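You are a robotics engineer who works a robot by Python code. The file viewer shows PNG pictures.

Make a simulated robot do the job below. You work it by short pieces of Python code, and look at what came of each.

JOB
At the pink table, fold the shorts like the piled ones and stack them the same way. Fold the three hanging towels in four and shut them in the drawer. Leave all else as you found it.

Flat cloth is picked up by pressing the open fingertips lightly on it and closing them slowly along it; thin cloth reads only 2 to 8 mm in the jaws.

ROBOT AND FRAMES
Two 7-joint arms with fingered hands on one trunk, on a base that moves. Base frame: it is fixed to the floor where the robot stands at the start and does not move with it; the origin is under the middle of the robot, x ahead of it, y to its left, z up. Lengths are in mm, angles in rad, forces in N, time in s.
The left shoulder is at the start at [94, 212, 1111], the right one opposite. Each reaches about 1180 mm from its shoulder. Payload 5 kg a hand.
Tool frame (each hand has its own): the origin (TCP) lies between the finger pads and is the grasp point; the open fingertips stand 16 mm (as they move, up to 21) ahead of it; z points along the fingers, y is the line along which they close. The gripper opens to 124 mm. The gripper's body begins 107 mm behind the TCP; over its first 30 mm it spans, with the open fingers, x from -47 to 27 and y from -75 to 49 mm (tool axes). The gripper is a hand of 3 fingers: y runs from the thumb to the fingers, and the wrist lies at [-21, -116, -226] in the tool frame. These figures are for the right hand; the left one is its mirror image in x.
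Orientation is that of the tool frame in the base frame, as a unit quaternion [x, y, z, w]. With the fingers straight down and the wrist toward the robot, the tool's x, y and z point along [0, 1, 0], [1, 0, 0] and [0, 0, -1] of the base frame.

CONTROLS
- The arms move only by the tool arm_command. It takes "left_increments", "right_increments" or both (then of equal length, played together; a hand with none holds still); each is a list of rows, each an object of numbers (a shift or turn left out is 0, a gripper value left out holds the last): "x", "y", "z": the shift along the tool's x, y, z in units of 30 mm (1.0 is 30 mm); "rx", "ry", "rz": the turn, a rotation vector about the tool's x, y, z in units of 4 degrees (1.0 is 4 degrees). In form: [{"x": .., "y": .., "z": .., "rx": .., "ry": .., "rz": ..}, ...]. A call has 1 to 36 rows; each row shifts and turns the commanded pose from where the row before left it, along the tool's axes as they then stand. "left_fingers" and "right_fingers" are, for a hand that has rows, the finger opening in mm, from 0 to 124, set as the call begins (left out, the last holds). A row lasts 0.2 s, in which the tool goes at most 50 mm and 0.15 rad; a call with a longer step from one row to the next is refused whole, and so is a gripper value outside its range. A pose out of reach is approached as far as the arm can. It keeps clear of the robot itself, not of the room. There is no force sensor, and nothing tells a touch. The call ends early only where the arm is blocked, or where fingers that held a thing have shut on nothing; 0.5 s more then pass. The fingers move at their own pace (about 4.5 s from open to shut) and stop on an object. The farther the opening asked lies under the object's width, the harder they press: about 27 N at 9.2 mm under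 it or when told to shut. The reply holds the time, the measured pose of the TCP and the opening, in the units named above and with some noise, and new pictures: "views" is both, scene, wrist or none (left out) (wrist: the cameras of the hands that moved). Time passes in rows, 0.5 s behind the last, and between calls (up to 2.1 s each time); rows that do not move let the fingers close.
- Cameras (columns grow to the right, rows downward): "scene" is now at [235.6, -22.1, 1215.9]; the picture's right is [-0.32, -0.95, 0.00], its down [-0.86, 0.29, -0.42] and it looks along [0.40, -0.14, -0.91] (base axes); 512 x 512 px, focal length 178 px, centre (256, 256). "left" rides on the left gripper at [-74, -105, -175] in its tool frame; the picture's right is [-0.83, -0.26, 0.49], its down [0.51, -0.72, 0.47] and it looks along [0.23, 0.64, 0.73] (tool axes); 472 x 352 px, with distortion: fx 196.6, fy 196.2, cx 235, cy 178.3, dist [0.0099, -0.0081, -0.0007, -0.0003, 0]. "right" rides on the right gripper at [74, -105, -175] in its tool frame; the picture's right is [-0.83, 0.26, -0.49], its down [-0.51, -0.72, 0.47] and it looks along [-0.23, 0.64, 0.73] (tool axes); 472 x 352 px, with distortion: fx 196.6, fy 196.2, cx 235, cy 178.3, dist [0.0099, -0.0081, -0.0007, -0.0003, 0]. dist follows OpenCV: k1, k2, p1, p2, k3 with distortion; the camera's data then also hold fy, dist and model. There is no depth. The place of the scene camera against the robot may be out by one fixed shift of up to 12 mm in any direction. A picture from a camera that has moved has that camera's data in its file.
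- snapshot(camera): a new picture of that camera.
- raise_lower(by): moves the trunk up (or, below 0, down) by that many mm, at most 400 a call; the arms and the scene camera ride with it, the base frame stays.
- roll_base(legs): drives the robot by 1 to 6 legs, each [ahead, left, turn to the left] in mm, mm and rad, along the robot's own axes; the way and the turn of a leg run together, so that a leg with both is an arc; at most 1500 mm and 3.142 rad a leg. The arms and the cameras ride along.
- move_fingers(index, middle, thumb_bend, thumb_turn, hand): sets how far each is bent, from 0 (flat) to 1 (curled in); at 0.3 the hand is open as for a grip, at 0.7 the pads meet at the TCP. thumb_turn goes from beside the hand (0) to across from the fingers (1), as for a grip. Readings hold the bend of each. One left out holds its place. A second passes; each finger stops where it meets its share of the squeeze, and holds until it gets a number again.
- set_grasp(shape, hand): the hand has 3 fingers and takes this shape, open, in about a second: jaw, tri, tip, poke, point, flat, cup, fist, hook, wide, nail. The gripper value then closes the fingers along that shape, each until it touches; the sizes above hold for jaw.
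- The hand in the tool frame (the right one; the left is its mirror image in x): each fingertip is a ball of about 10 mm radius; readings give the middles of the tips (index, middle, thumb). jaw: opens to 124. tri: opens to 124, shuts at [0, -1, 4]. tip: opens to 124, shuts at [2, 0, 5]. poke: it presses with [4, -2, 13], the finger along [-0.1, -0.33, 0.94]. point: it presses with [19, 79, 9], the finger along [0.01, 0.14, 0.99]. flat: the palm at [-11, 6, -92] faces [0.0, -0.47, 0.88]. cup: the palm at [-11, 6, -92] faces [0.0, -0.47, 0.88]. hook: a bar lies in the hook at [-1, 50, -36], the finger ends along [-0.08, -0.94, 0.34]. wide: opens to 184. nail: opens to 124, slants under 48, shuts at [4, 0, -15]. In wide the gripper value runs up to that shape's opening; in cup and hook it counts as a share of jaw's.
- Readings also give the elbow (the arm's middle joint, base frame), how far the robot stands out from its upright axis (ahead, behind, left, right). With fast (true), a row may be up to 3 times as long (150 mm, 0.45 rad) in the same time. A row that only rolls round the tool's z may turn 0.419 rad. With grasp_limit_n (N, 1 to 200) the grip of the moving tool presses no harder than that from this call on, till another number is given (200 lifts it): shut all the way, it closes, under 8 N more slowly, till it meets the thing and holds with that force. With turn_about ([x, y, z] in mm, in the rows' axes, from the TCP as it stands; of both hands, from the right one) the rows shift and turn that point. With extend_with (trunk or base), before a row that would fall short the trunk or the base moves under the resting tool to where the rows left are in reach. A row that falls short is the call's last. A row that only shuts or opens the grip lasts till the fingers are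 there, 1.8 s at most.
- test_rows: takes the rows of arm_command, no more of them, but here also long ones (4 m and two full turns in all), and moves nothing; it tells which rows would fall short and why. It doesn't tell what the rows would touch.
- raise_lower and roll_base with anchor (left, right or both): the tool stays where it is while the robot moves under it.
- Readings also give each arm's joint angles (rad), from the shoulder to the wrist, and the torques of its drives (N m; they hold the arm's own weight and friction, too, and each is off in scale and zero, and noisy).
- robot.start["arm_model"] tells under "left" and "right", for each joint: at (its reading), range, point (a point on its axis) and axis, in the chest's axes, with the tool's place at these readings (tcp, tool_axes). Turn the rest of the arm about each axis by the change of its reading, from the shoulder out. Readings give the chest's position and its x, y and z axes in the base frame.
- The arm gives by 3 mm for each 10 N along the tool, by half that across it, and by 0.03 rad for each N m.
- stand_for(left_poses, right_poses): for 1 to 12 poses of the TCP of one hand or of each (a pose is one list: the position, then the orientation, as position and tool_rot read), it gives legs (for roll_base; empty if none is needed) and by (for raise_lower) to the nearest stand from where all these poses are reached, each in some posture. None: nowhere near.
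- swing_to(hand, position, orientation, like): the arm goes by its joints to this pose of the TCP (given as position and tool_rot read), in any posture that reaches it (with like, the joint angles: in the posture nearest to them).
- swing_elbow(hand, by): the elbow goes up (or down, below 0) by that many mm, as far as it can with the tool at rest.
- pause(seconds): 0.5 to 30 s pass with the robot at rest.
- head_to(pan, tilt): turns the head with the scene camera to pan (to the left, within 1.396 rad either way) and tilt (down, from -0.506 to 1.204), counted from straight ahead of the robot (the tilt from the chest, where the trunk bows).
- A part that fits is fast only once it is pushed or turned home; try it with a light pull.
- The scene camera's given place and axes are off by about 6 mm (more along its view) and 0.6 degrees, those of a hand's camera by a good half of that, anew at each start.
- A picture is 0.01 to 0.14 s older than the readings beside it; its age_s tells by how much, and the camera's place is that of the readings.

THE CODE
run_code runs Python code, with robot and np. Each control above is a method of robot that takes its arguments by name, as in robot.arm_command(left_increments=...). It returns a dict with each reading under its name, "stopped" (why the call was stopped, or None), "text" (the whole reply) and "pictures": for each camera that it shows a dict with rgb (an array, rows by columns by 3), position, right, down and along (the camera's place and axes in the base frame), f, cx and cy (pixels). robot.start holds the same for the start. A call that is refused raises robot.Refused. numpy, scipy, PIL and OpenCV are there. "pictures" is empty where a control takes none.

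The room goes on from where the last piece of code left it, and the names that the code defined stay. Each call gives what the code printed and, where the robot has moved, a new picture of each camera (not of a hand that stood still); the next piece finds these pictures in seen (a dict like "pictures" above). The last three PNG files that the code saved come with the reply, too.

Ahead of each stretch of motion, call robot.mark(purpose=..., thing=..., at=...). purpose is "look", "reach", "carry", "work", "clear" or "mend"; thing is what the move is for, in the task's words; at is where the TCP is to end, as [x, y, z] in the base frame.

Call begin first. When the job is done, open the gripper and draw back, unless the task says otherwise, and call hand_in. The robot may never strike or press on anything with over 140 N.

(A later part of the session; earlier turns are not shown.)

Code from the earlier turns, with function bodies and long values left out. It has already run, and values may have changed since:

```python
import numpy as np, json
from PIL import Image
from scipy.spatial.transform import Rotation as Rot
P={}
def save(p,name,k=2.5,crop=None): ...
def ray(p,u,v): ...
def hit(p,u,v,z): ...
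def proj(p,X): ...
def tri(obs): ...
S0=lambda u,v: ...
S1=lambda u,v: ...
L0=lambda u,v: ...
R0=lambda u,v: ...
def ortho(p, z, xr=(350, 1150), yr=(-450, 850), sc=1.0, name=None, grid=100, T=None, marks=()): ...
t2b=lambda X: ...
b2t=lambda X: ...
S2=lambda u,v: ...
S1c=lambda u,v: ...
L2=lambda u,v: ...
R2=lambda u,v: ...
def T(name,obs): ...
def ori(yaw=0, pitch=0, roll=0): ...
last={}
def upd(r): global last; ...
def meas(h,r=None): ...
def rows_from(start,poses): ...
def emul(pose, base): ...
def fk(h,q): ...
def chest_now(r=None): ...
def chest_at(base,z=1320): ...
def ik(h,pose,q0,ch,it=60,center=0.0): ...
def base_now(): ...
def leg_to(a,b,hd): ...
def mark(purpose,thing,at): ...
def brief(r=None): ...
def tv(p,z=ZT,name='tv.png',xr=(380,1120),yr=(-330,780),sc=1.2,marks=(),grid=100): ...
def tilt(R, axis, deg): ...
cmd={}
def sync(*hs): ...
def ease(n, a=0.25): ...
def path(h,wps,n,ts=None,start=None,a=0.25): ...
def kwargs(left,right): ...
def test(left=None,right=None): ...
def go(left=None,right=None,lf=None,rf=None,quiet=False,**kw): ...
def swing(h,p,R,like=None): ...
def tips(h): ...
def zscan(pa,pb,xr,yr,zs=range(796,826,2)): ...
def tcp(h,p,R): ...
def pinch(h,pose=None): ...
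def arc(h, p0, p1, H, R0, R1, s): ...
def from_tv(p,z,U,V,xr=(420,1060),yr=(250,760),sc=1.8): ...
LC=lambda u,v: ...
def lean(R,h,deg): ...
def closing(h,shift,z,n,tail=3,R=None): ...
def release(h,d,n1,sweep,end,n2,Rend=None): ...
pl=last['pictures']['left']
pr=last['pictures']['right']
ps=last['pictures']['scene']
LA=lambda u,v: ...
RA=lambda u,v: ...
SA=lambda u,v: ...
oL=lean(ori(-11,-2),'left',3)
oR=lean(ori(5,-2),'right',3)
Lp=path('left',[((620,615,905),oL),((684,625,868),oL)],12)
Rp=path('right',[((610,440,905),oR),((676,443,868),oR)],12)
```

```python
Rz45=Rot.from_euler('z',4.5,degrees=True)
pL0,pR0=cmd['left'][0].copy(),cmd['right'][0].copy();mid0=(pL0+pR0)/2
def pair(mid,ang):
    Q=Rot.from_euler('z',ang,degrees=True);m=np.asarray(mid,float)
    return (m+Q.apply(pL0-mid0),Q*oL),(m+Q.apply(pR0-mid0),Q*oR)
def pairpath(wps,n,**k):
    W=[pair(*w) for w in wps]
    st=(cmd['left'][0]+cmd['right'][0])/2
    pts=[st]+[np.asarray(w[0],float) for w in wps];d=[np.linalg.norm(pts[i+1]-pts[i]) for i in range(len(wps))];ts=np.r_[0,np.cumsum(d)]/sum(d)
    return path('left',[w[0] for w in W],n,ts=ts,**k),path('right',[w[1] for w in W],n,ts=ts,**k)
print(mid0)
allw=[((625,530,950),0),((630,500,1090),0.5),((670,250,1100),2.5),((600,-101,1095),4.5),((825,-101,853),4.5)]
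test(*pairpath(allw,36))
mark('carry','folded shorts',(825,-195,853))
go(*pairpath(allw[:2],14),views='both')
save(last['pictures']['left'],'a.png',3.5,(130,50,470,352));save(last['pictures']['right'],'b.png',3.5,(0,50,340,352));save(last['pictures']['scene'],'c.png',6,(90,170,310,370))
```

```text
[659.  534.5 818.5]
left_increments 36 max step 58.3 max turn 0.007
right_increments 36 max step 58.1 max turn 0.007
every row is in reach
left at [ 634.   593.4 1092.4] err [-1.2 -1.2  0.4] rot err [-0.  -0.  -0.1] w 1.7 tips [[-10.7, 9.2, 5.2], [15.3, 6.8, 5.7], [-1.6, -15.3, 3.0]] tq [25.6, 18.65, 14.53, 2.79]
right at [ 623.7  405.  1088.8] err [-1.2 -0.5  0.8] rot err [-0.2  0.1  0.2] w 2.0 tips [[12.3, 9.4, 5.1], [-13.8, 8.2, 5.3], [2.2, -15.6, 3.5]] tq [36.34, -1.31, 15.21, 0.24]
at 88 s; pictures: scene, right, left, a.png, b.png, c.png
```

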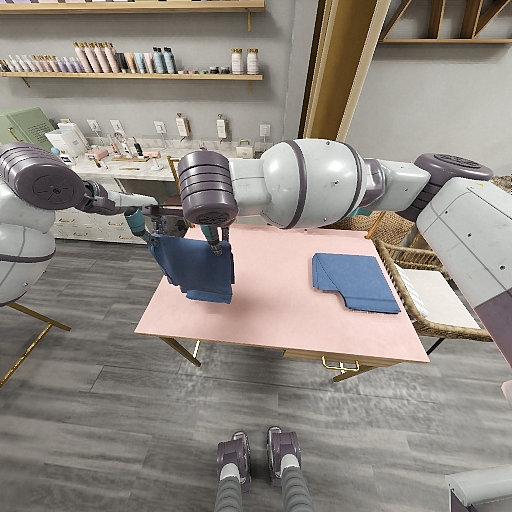

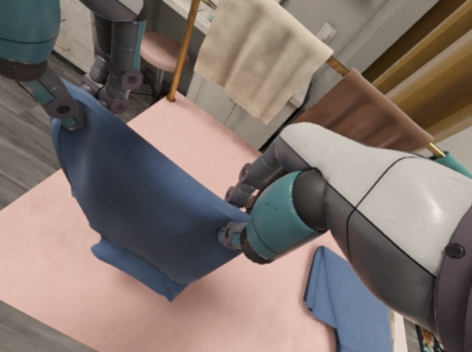

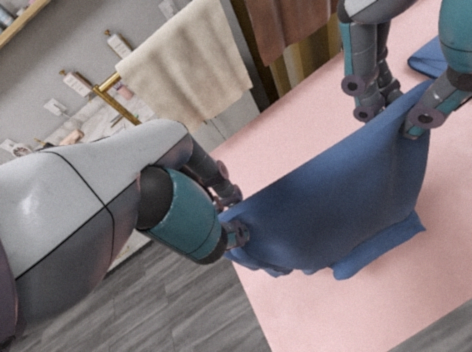

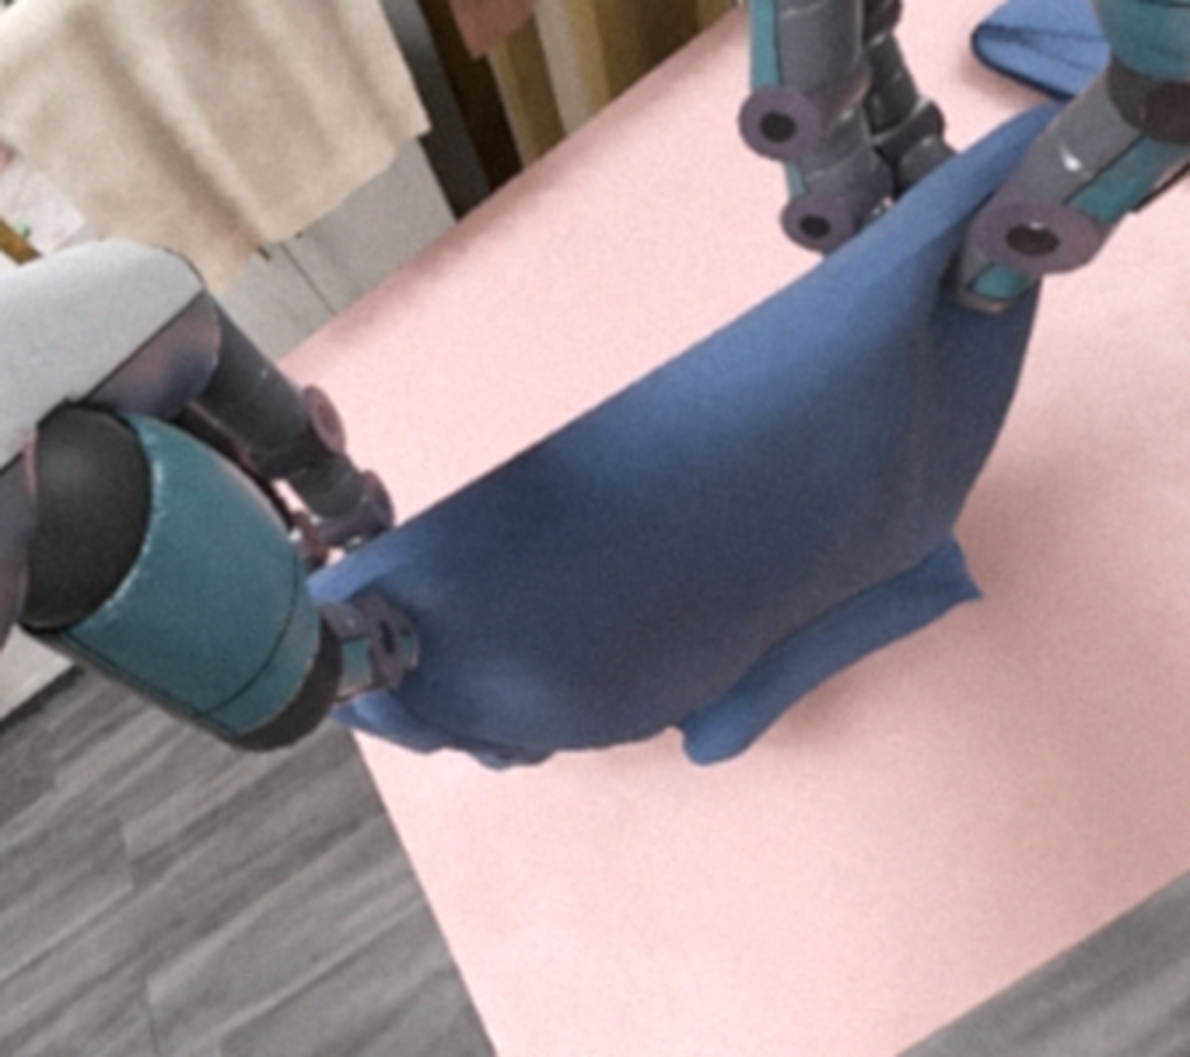

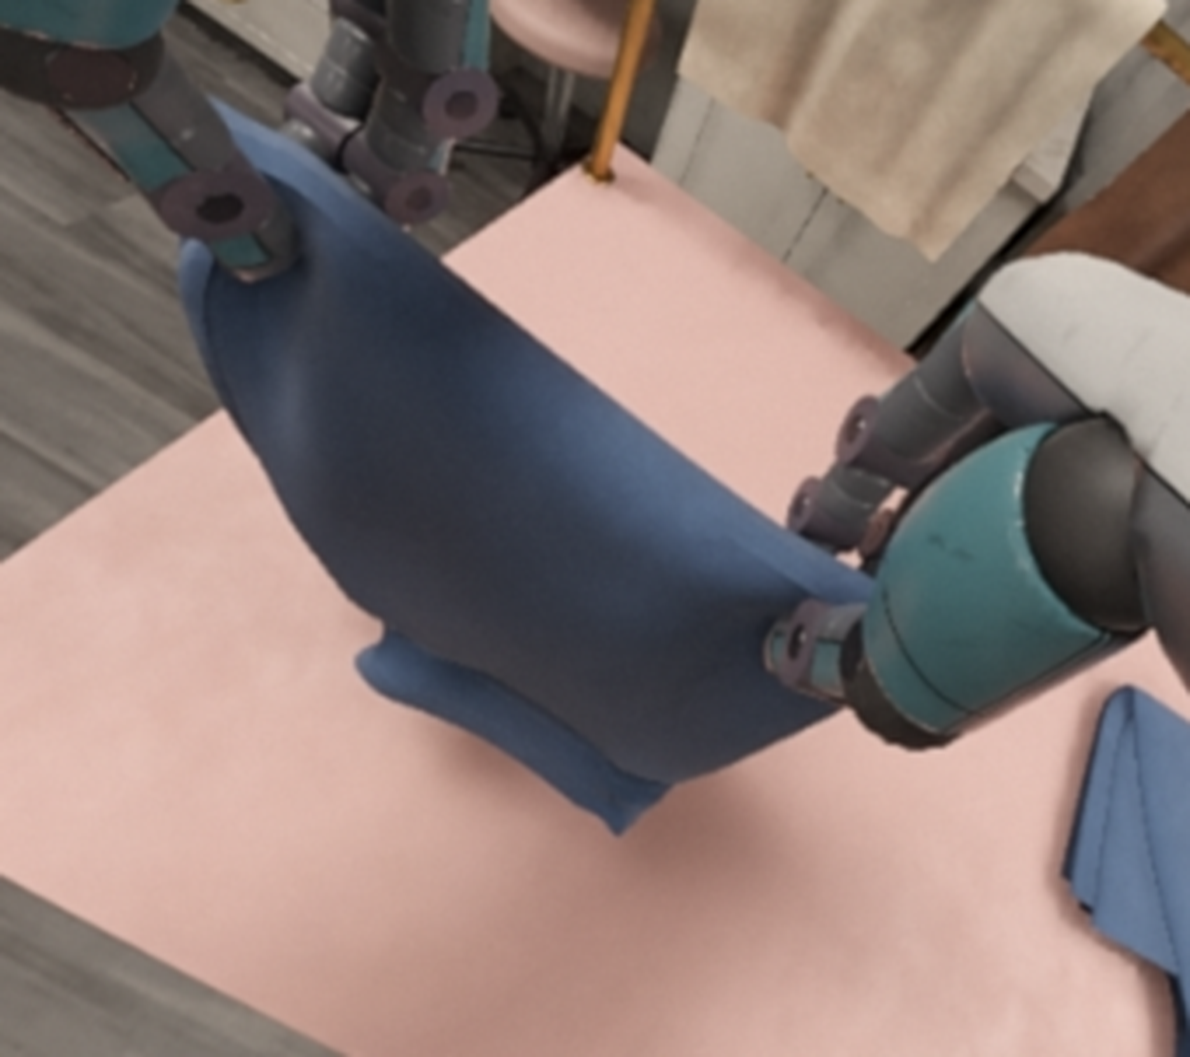

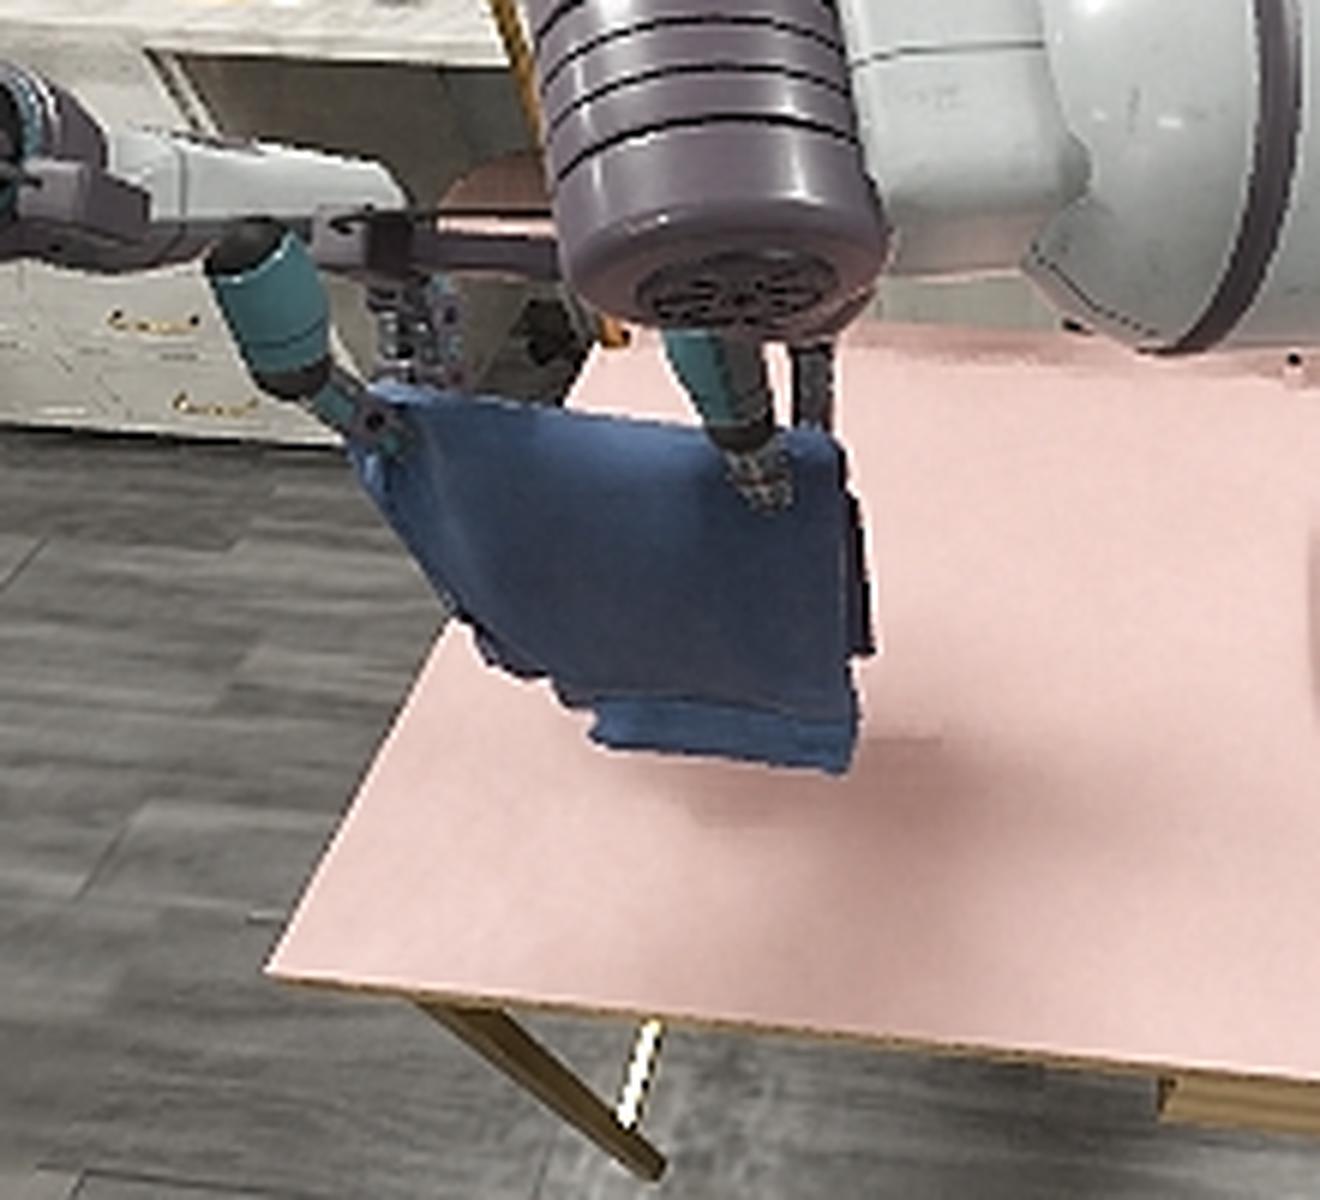

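```python
pl=last['pictures']['left'];pr=last['pictures']['right'];ps=last['pictures']['scene']
def C(p,k,x0,y0):
    o=0 if 'dist' not in p else 0.5-0.5/k
    return lambda u,v:(p,x0+u/k-o,y0+v/k-o)
LA=C(pl,3.5,130,50);RA=C(pr,3.5,0,50);SA=C(ps,6,90,170)
T('waist right corner',[LA(980,598),RA(618,835),SA(845,770)])
T('waist left corner',[LA(700,762),RA(357,660),SA(592,740)])
W=[((670,250,1102),2.5),((625,-101,1102),4.5)]
Lp,Rp=pairpath(W,24)
if test(Lp,Rp): go(Lp,Rp,views='both')
save(last['pictures']['left'],'a.png',3.5,(130,0,470,352));save(last['pictures']['right'],'b.png',3.5,(0,0,340,352))
```

```text
waist right corner [603.9 331.2 869.2] table: [570.1 386.6 869.2] [5.4, 4.4, 9.2]
waist left corner [624.3 482.2 880.7] table: [576.2 538.8 880.7] [2.5, 2.5, 2.9]
left_increments 24 max step 33.2 max turn 0.005
right_increments 24 max step 33.1 max turn 0.005
every row is in reach
left at [ 623.8   -7.2 1104.3] err [ 0.3 -0.9  0.3] rot err [ 0.2  0.1 -0.1] w 1.4 tips [[-10.7, 9.2, 5.2], [15.3, 6.8, 5.7], [-1.6, -15.3, 3.0]] tq [34.96, -0.36, 18.6, 0.49]
right at [ 628.9 -195.9 1101.4] err [ 2.5 -0.2  1.4] rot err [-0.3  0.1  0.4] w 1.7 tips [[12.3, 9.4, 5.1], [-13.8, 8.2, 5.3], [2.2, -15.6, 3.5]] tq [5.66, 4.58, 15.62, -1.9]
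at 96 s; pictures: scene, right, left, a.png, b.png
```

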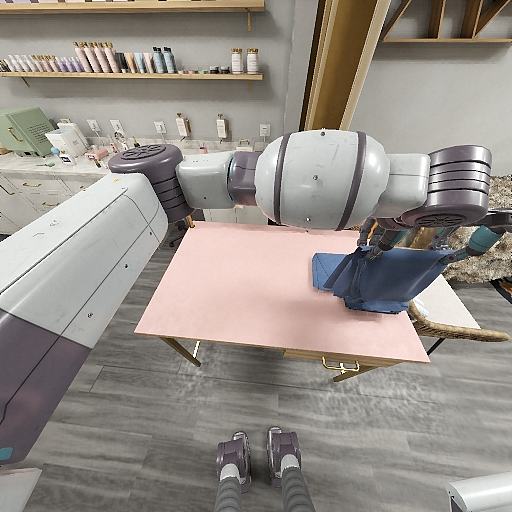

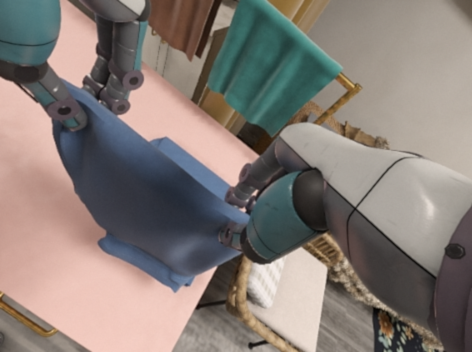

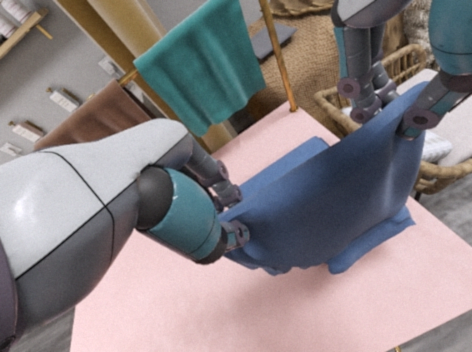

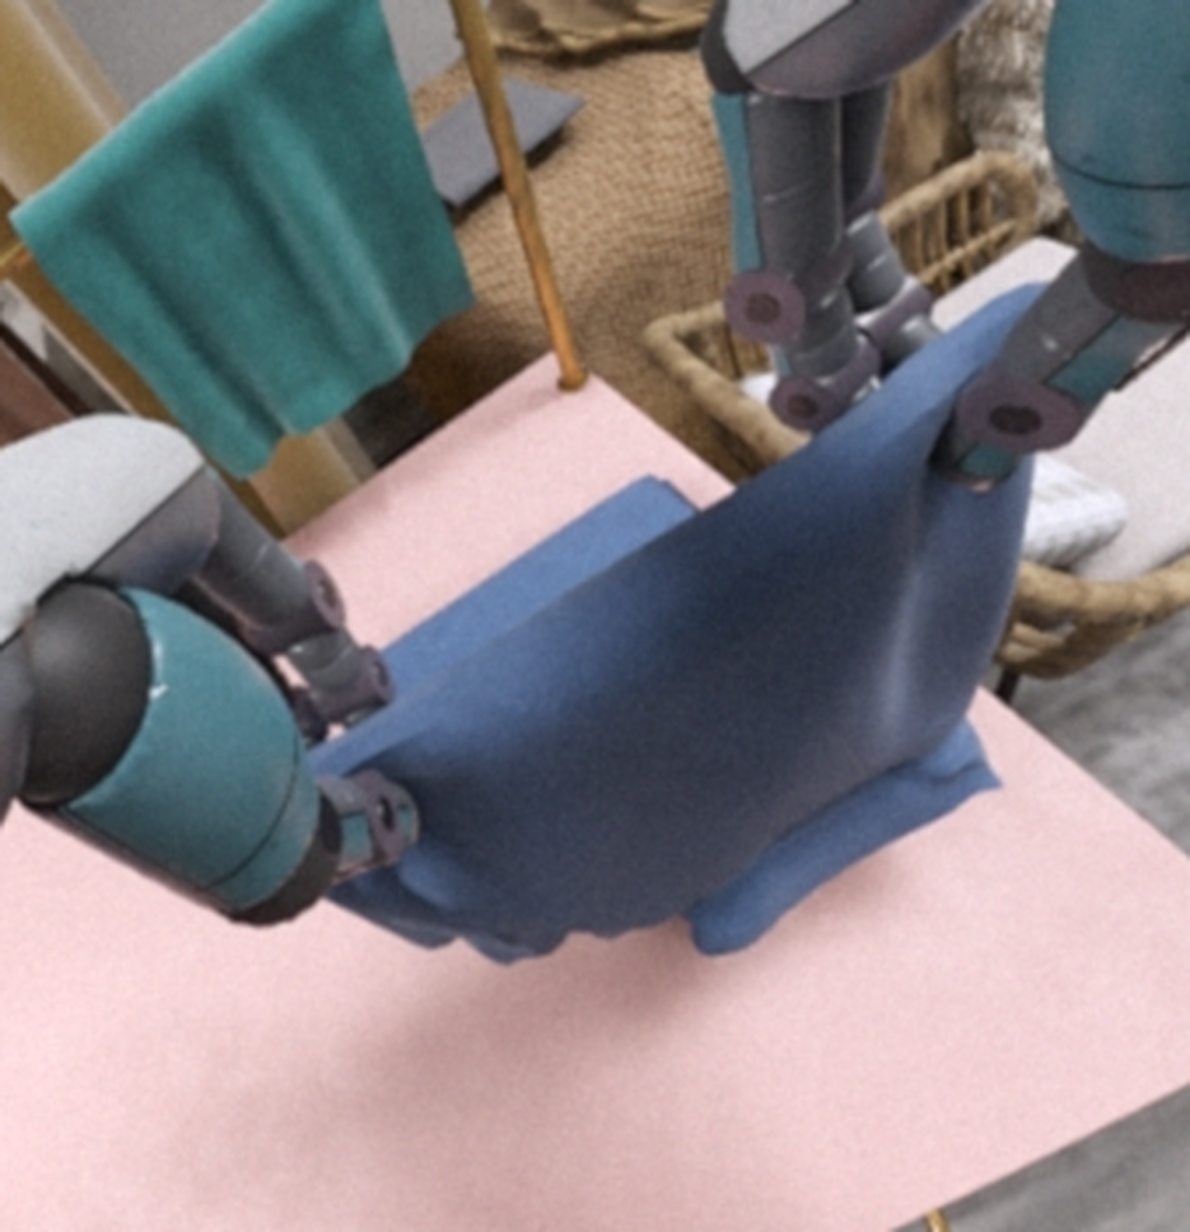

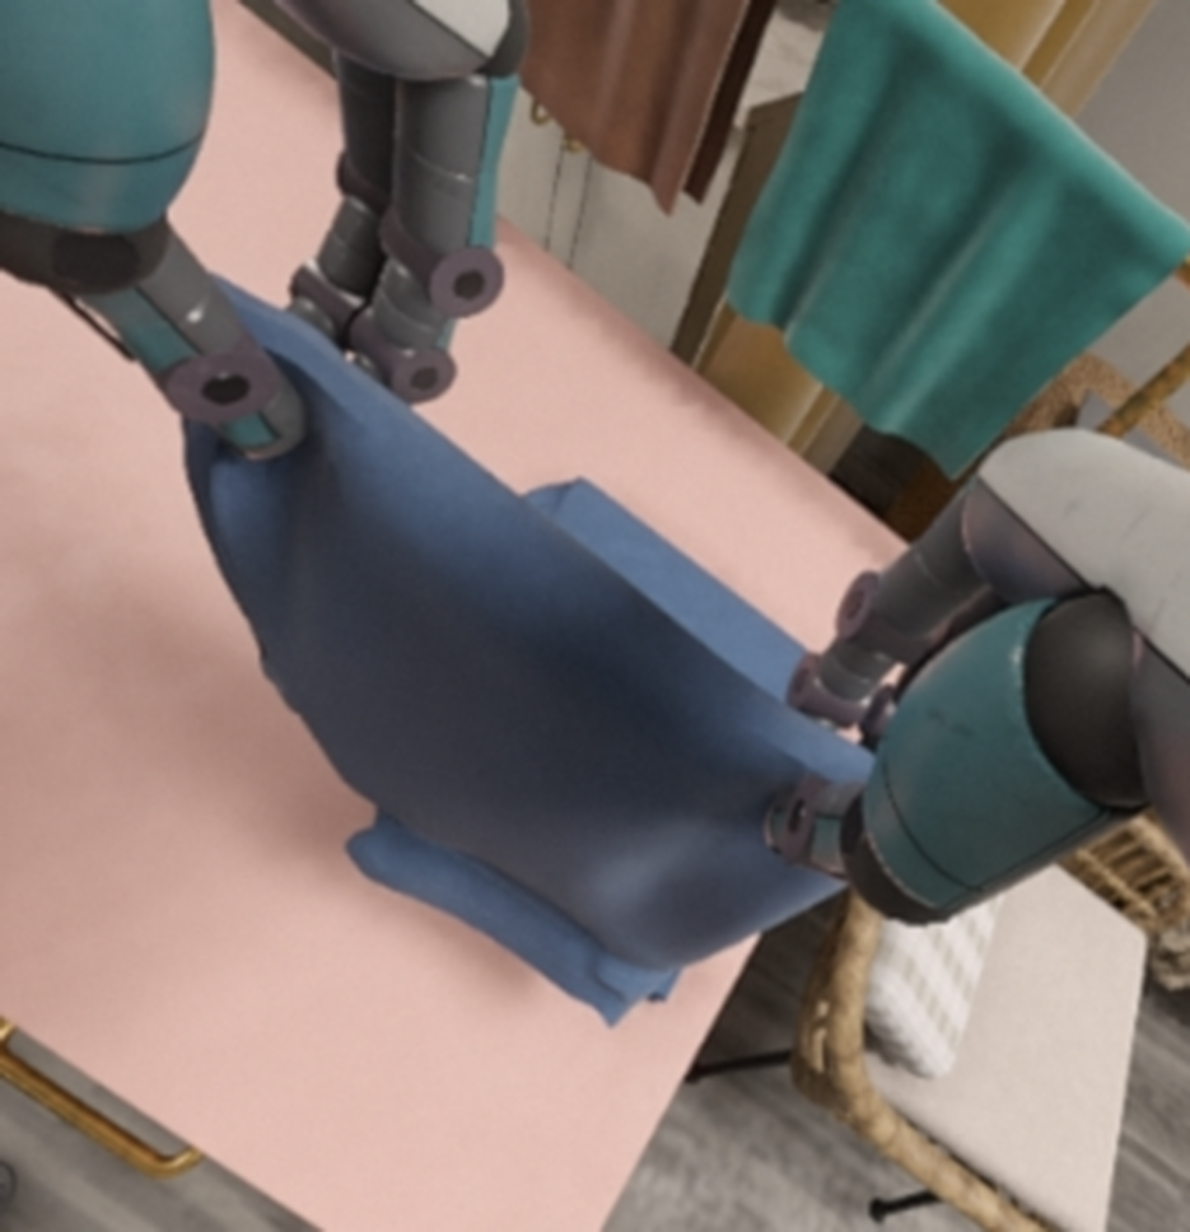

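```python
pl=last['pictures']['left'];pr=last['pictures']['right'];P['l9']=pl;P['r9']=pr
LA=C(pl,3.5,130,0);RA=C(pr,3.5,0,0)
T('waist right corner',[LA(1000,785),RA(612,1024)])
T('waist left corner',[LA(705,950),RA(348,848)])
for z in(830,836):
    print(z,b2t(hit(*LA(652,477),z)),b2t(hit(*RA(582,479),z)),b2t(hit(*RA(660,1000),z)))
print(b2t(hit(*LA(571,384),808)))
T('teal low right',[LA(473,303),RA(953,476)]);T('teal low left',[LA(240,478),RA(728,300)])
```

```text
waist right corner [ 540.9 -266.   889.1] table: [ 563.5 -213.9  889.1] [4.0, 4.0]
waist left corner [ 556.  -116.3  886.7] table: [564.5 -63.5 886.7] [2.7, 2.7]
830 [ 857.85 -242.23  830.  ] [869.4   27.93 830.  ] [ 597.6  -240.77  830.  ]
836 [ 853.33 -239.83  836.  ] [864.78  25.59 836.  ] [ 596.58 -239.55  836.  ]
[1021.14 -268.87  808.  ]
teal low right [ 993.  -303.8  948.4] table: [1017.2 -209.   948.4] [0.6, 0.6]
teal low left [1049.5  -63.3  923.3] table: [1050.8   35.7  923.3] [0.6, 0.6]
at 96 s; pictures: none, as the robot has not moved
```

```python
W=[((634,-115,1062),4.5),((738,-111,952),4.5),((812,-104,872),4.5)]
Lp,Rp=pairpath(W,20)
if test(Lp,Rp): go(Lp,Rp,views='both')
XP=dict(xr=(520,940),yr=(-320,140),sc=2.4,grid=50)
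tv(last['pictures']['left'],845,'a.png',**XP);tv(last['pictures']['right'],845,'b.png',**XP);save(last['pictures']['scene'],'c.png',7,(280,200,450,350))
```

```text
left_increments 20 max step 21.2 max turn 0.0
right_increments 20 max step 21.2 max turn 0.0
every row is in reach
left at [811.  -10.5 876.2] err [ 0.4 -1.2  2.2] rot err [-0.1  0.1 -0.1] w 1.4 tips [[-10.7, 9.2, 5.2], [15.3, 6.8, 5.7], [-1.6, -15.3, 3.0]] tq [39.2, -6.26, 15.57, 4.56]
right at [ 815.3 -198.3  871.7] err [1.8 0.4 1.7] rot err [-0.4  0.1  0.3] w 1.7 tips [[12.3, 9.4, 5.1], [-13.8, 8.2, 5.3], [2.2, -15.6, 3.5]] tq [20.5, 11.39, 15.47, 0.45]
at 101 s; pictures: scene, right, left, a.png, b.png, c.png
```

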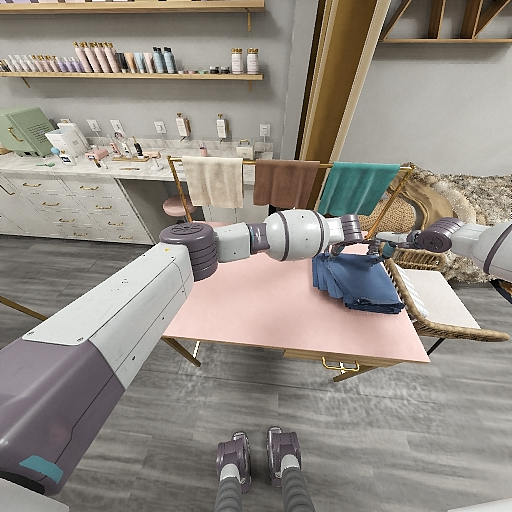

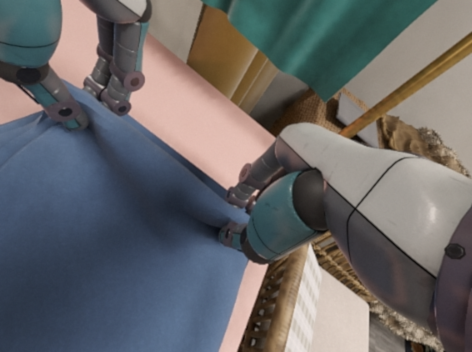

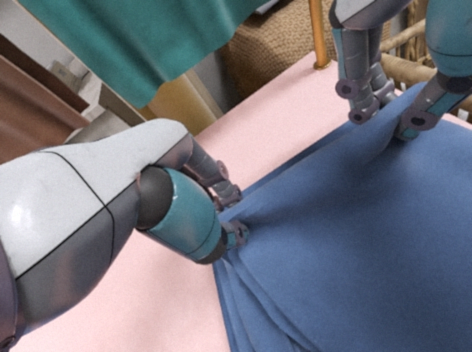

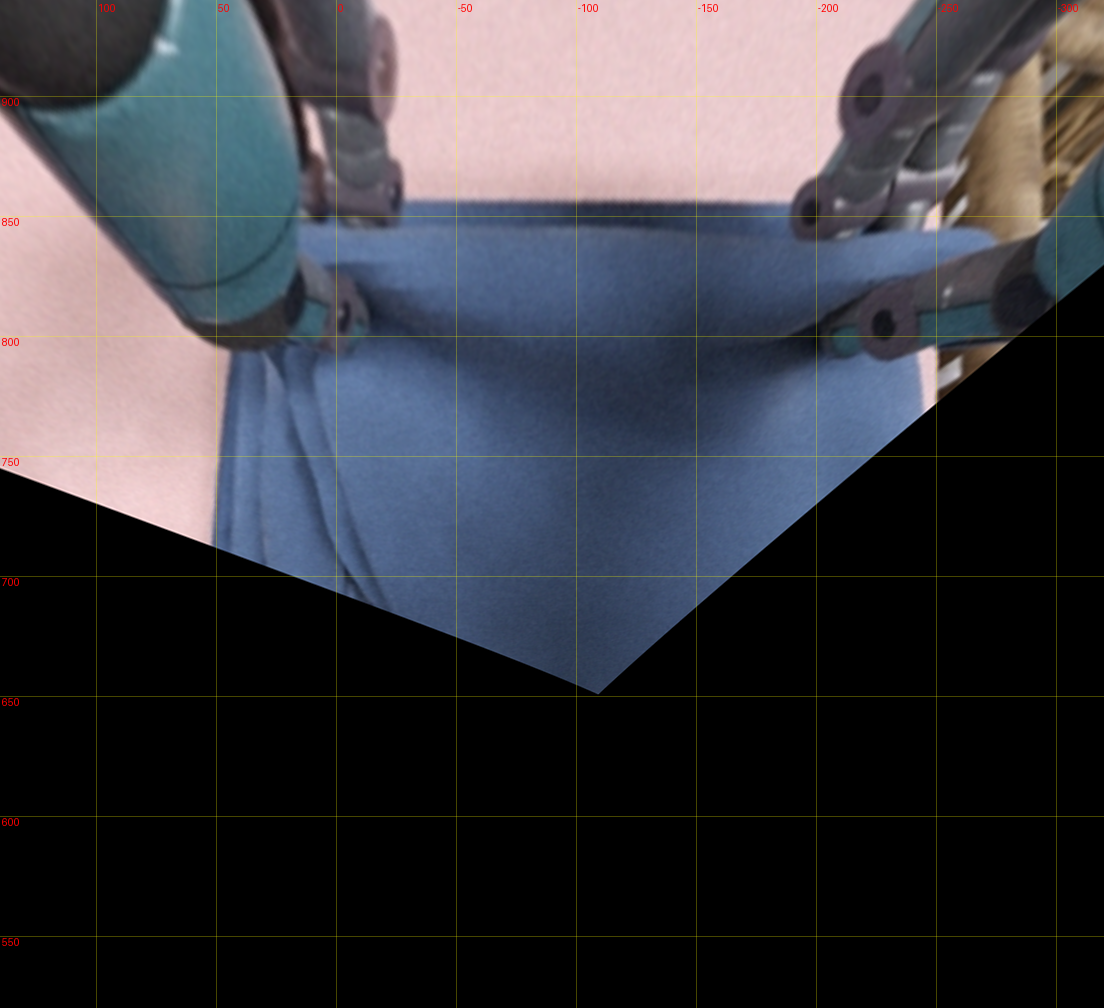

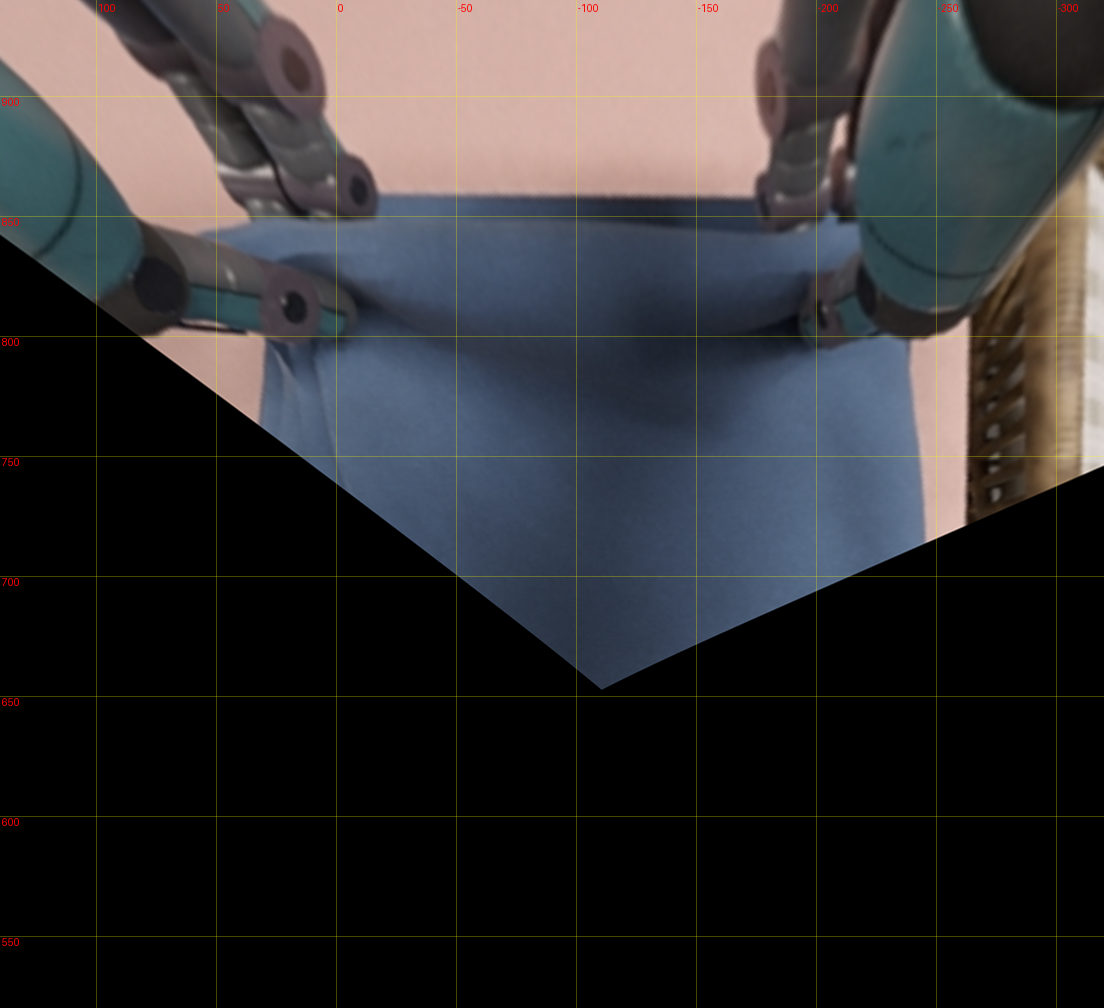

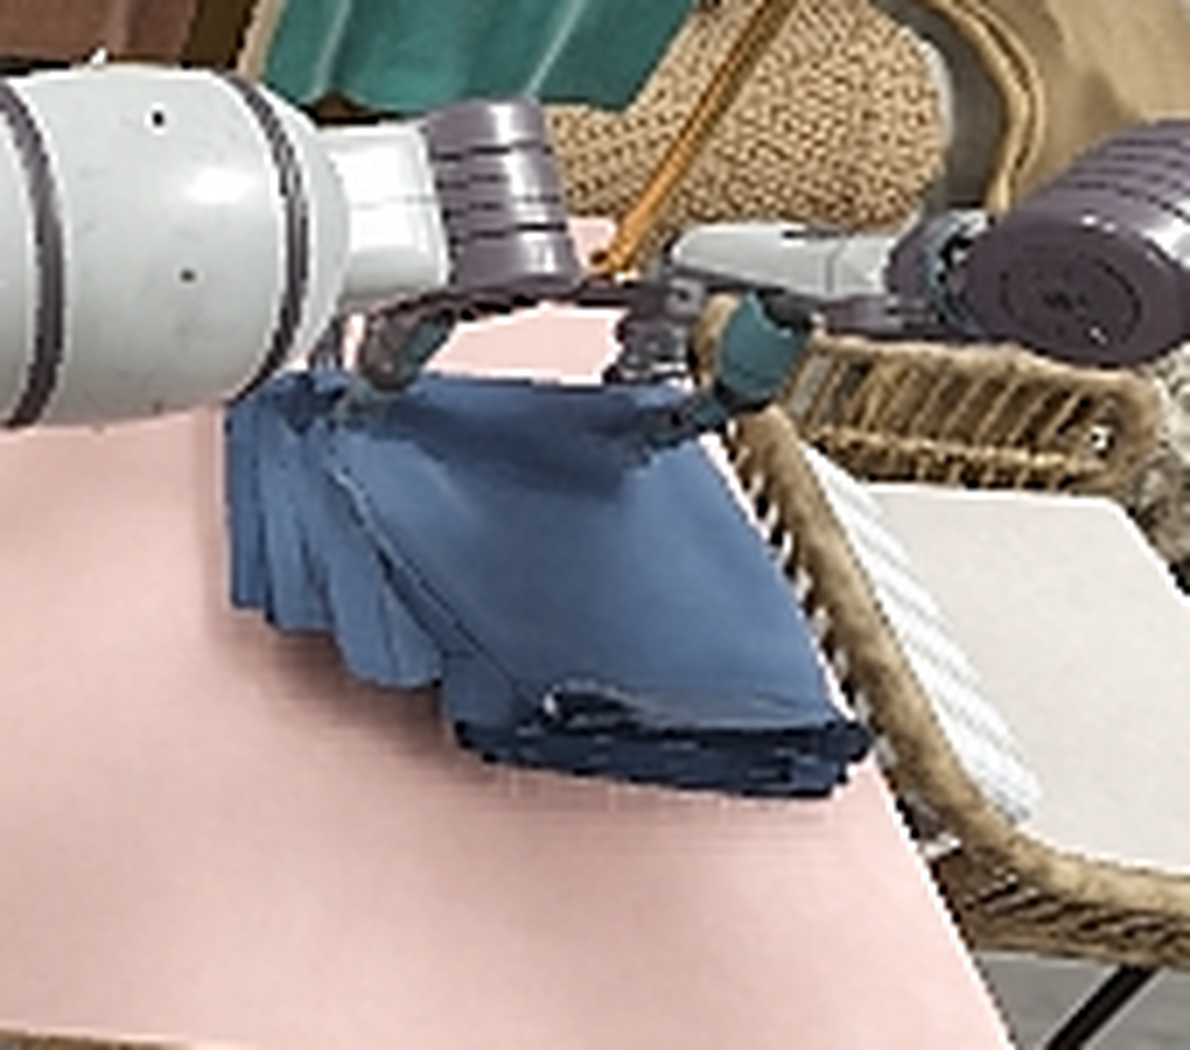

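```python
go(*pairpath([((824,-102,853),4.5)],5))
mark('clear','folded shorts on the pile',(835,-190,930))
Lp=release('left',(16,0,2),7,(10,0,18),(835,0,935),8);Rp=release('right',(16,0,2),7,(10,0,18),(835,-195,930),8)
go(Lp,Rp,lf=55,rf=55,views='both')
tv(last['pictures']['left'],845,'a.png',**XP);tv(last['pictures']['right'],845,'b.png',**XP);save(last['pictures']['scene'],'c.png',7,(280,200,450,350))
```

```text
left at [820.9  -7.9 859.9] err [-1.7 -0.6  4.9] rot err [-0.1  0.1 -0.1] w 1.4 tips [[-10.6, 10.1, 5.2], [14.9, 6.1, 6.2], [-1.6, -15.3, 3.0]] tq [35.17, -5.66, 13.7, 3.71]
right at [ 826.3 -195.5  856.9] err [0.8 1.2 5.9] rot err [0.2 0.2 0.4] w 1.7 tips [[12.3, 9.4, 5.1], [-13.8, 8.2, 5.3], [2.2, -15.6, 3.5]] tq [18.37, 9.71, 13.1, -1.51]
left at [835.6  -1.7 936.8] err [ 0.6 -1.7  1.8] rot err [-0.2 -0.  -0.1] w 55.1 tips [[-9.7, 37.9, 4.4], [16.0, 37.3, 5.2], [1.7, -37.8, 4.0]] tq [40.23, -6.41, 16.36, 4.25]
right at [ 836.6 -194.9  931.2] err [1.6 0.1 1.2] rot err [0.1 0.  0.3] w 55.1 tips [[8.7, 36.8, 4.6], [-15.4, 37.8, 5.0], [-0.3, -38.0, 3.8]] tq [22.37, 7.46, 17.21, -0.62]
at 105 s; pictures: scene, right, left, a.png, b.png, c.png
```

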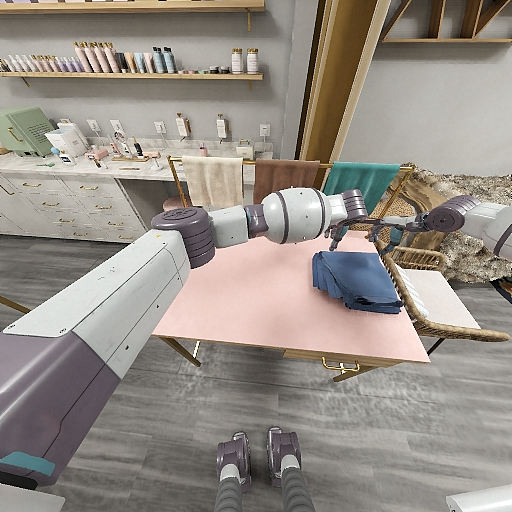

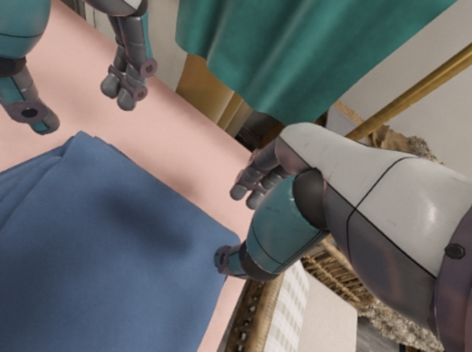

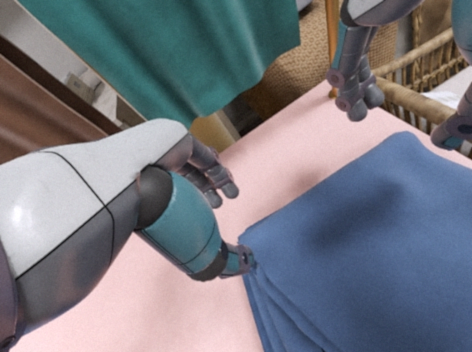

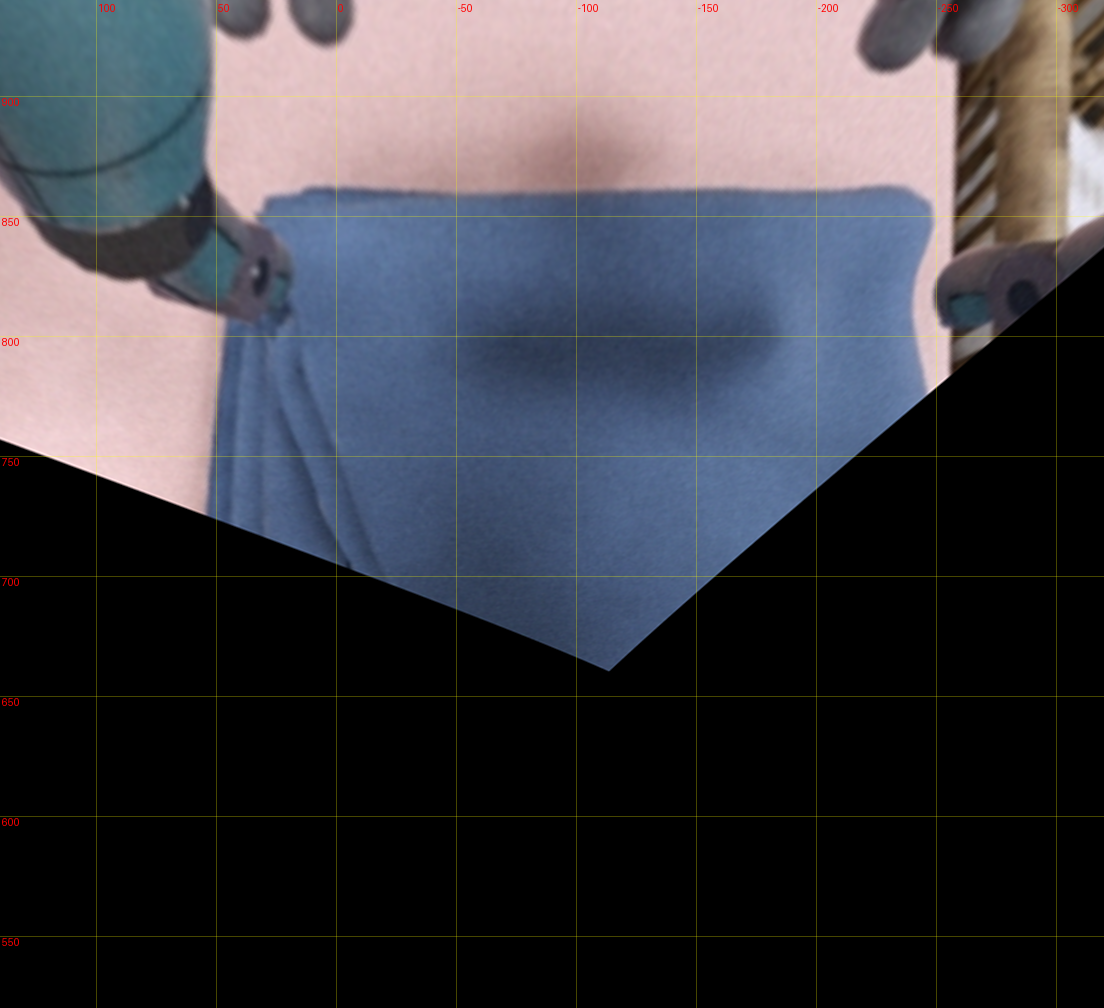

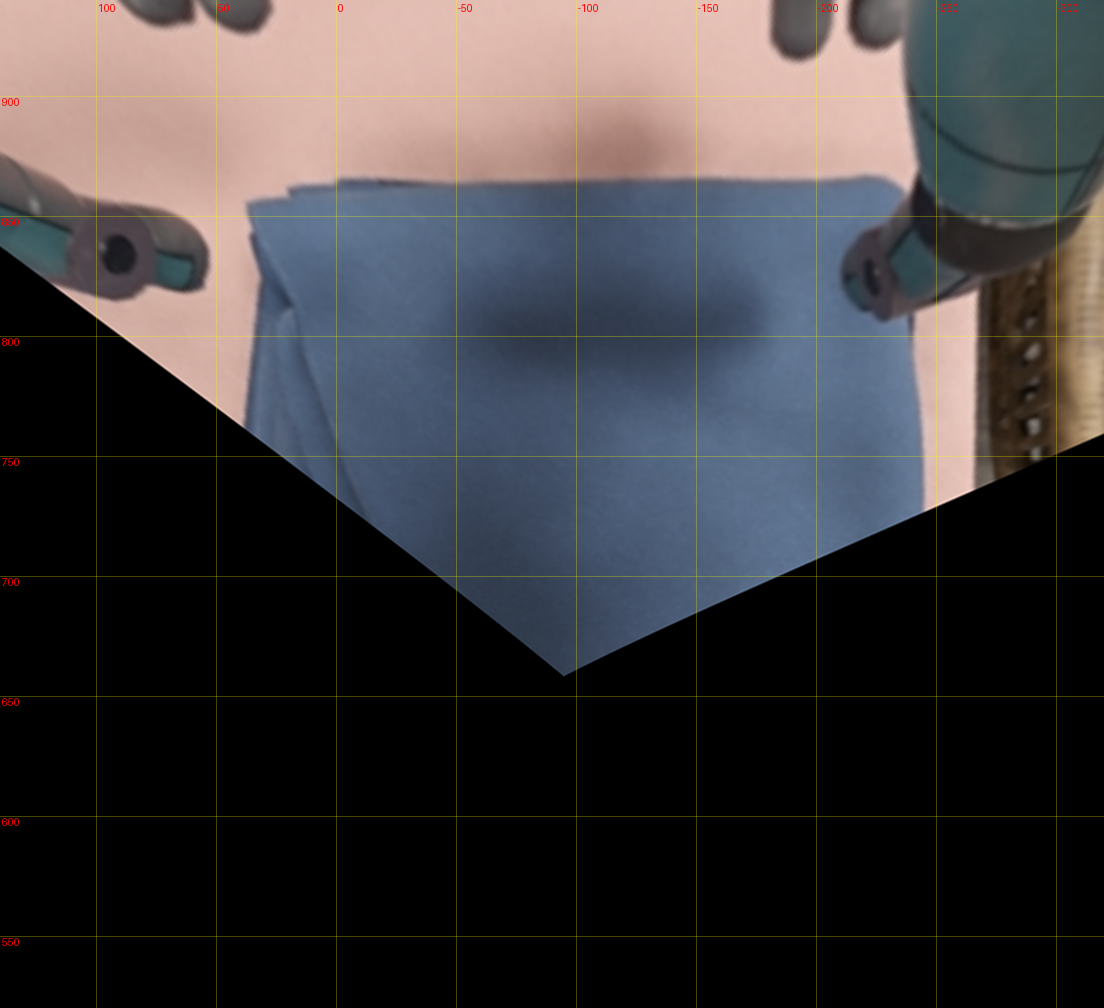

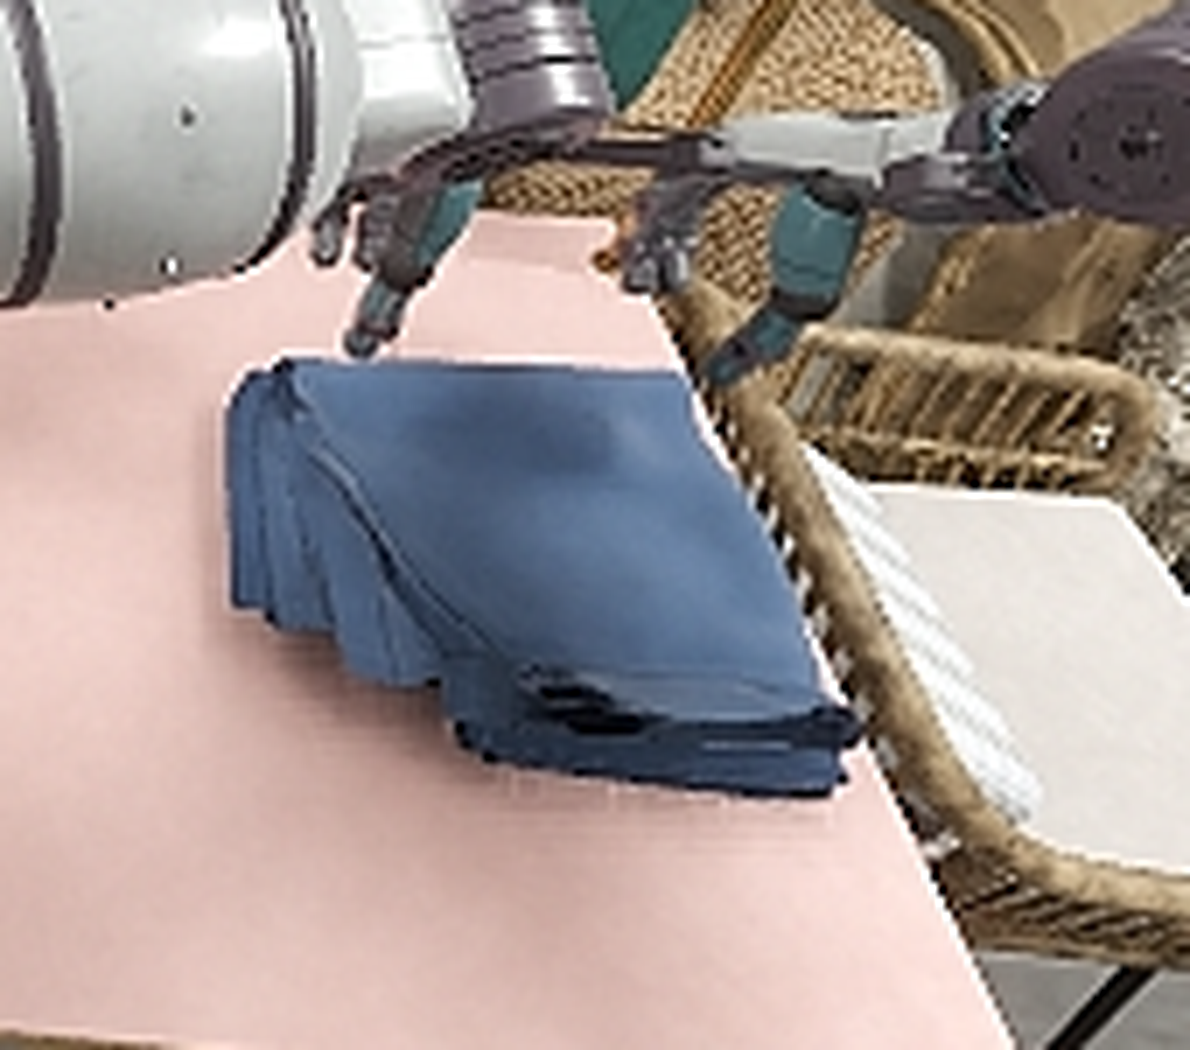

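```python
P['l10']=last['pictures']['left'];P['r10']=last['pictures']['right']
def front(p,a,name,zr=(880,1230),br=(-300,730),sc=1.35,grid=50):
    # view on the vertical plane a=const: up=z, left=+b
    return ortho(p,a,zr,br,sc,name,grid,T=lambda X:t2b(np.c_[X[:,2],X[:,1],X[:,0]]))
def stack(ims,name):
    W=max(i.width for i in ims);im=Image.new('RGB',(W,sum(i.height for i in ims)));y=0
    for i in ims: im.paste(i,(0,y));y+=i.height
    im.save(name)
stack([front(P[k],1023,None) for k in('s3','s1','l3')],'a.png')
stack([front(P[k],1023,None) for k in('l0','l2','r3')],'b.png')
stack([front(P[k],1023,None) for k in('r9','l9','r4')],'c.png')
```

```text
at 105 s; pictures: a.png, b.png, c.png
```

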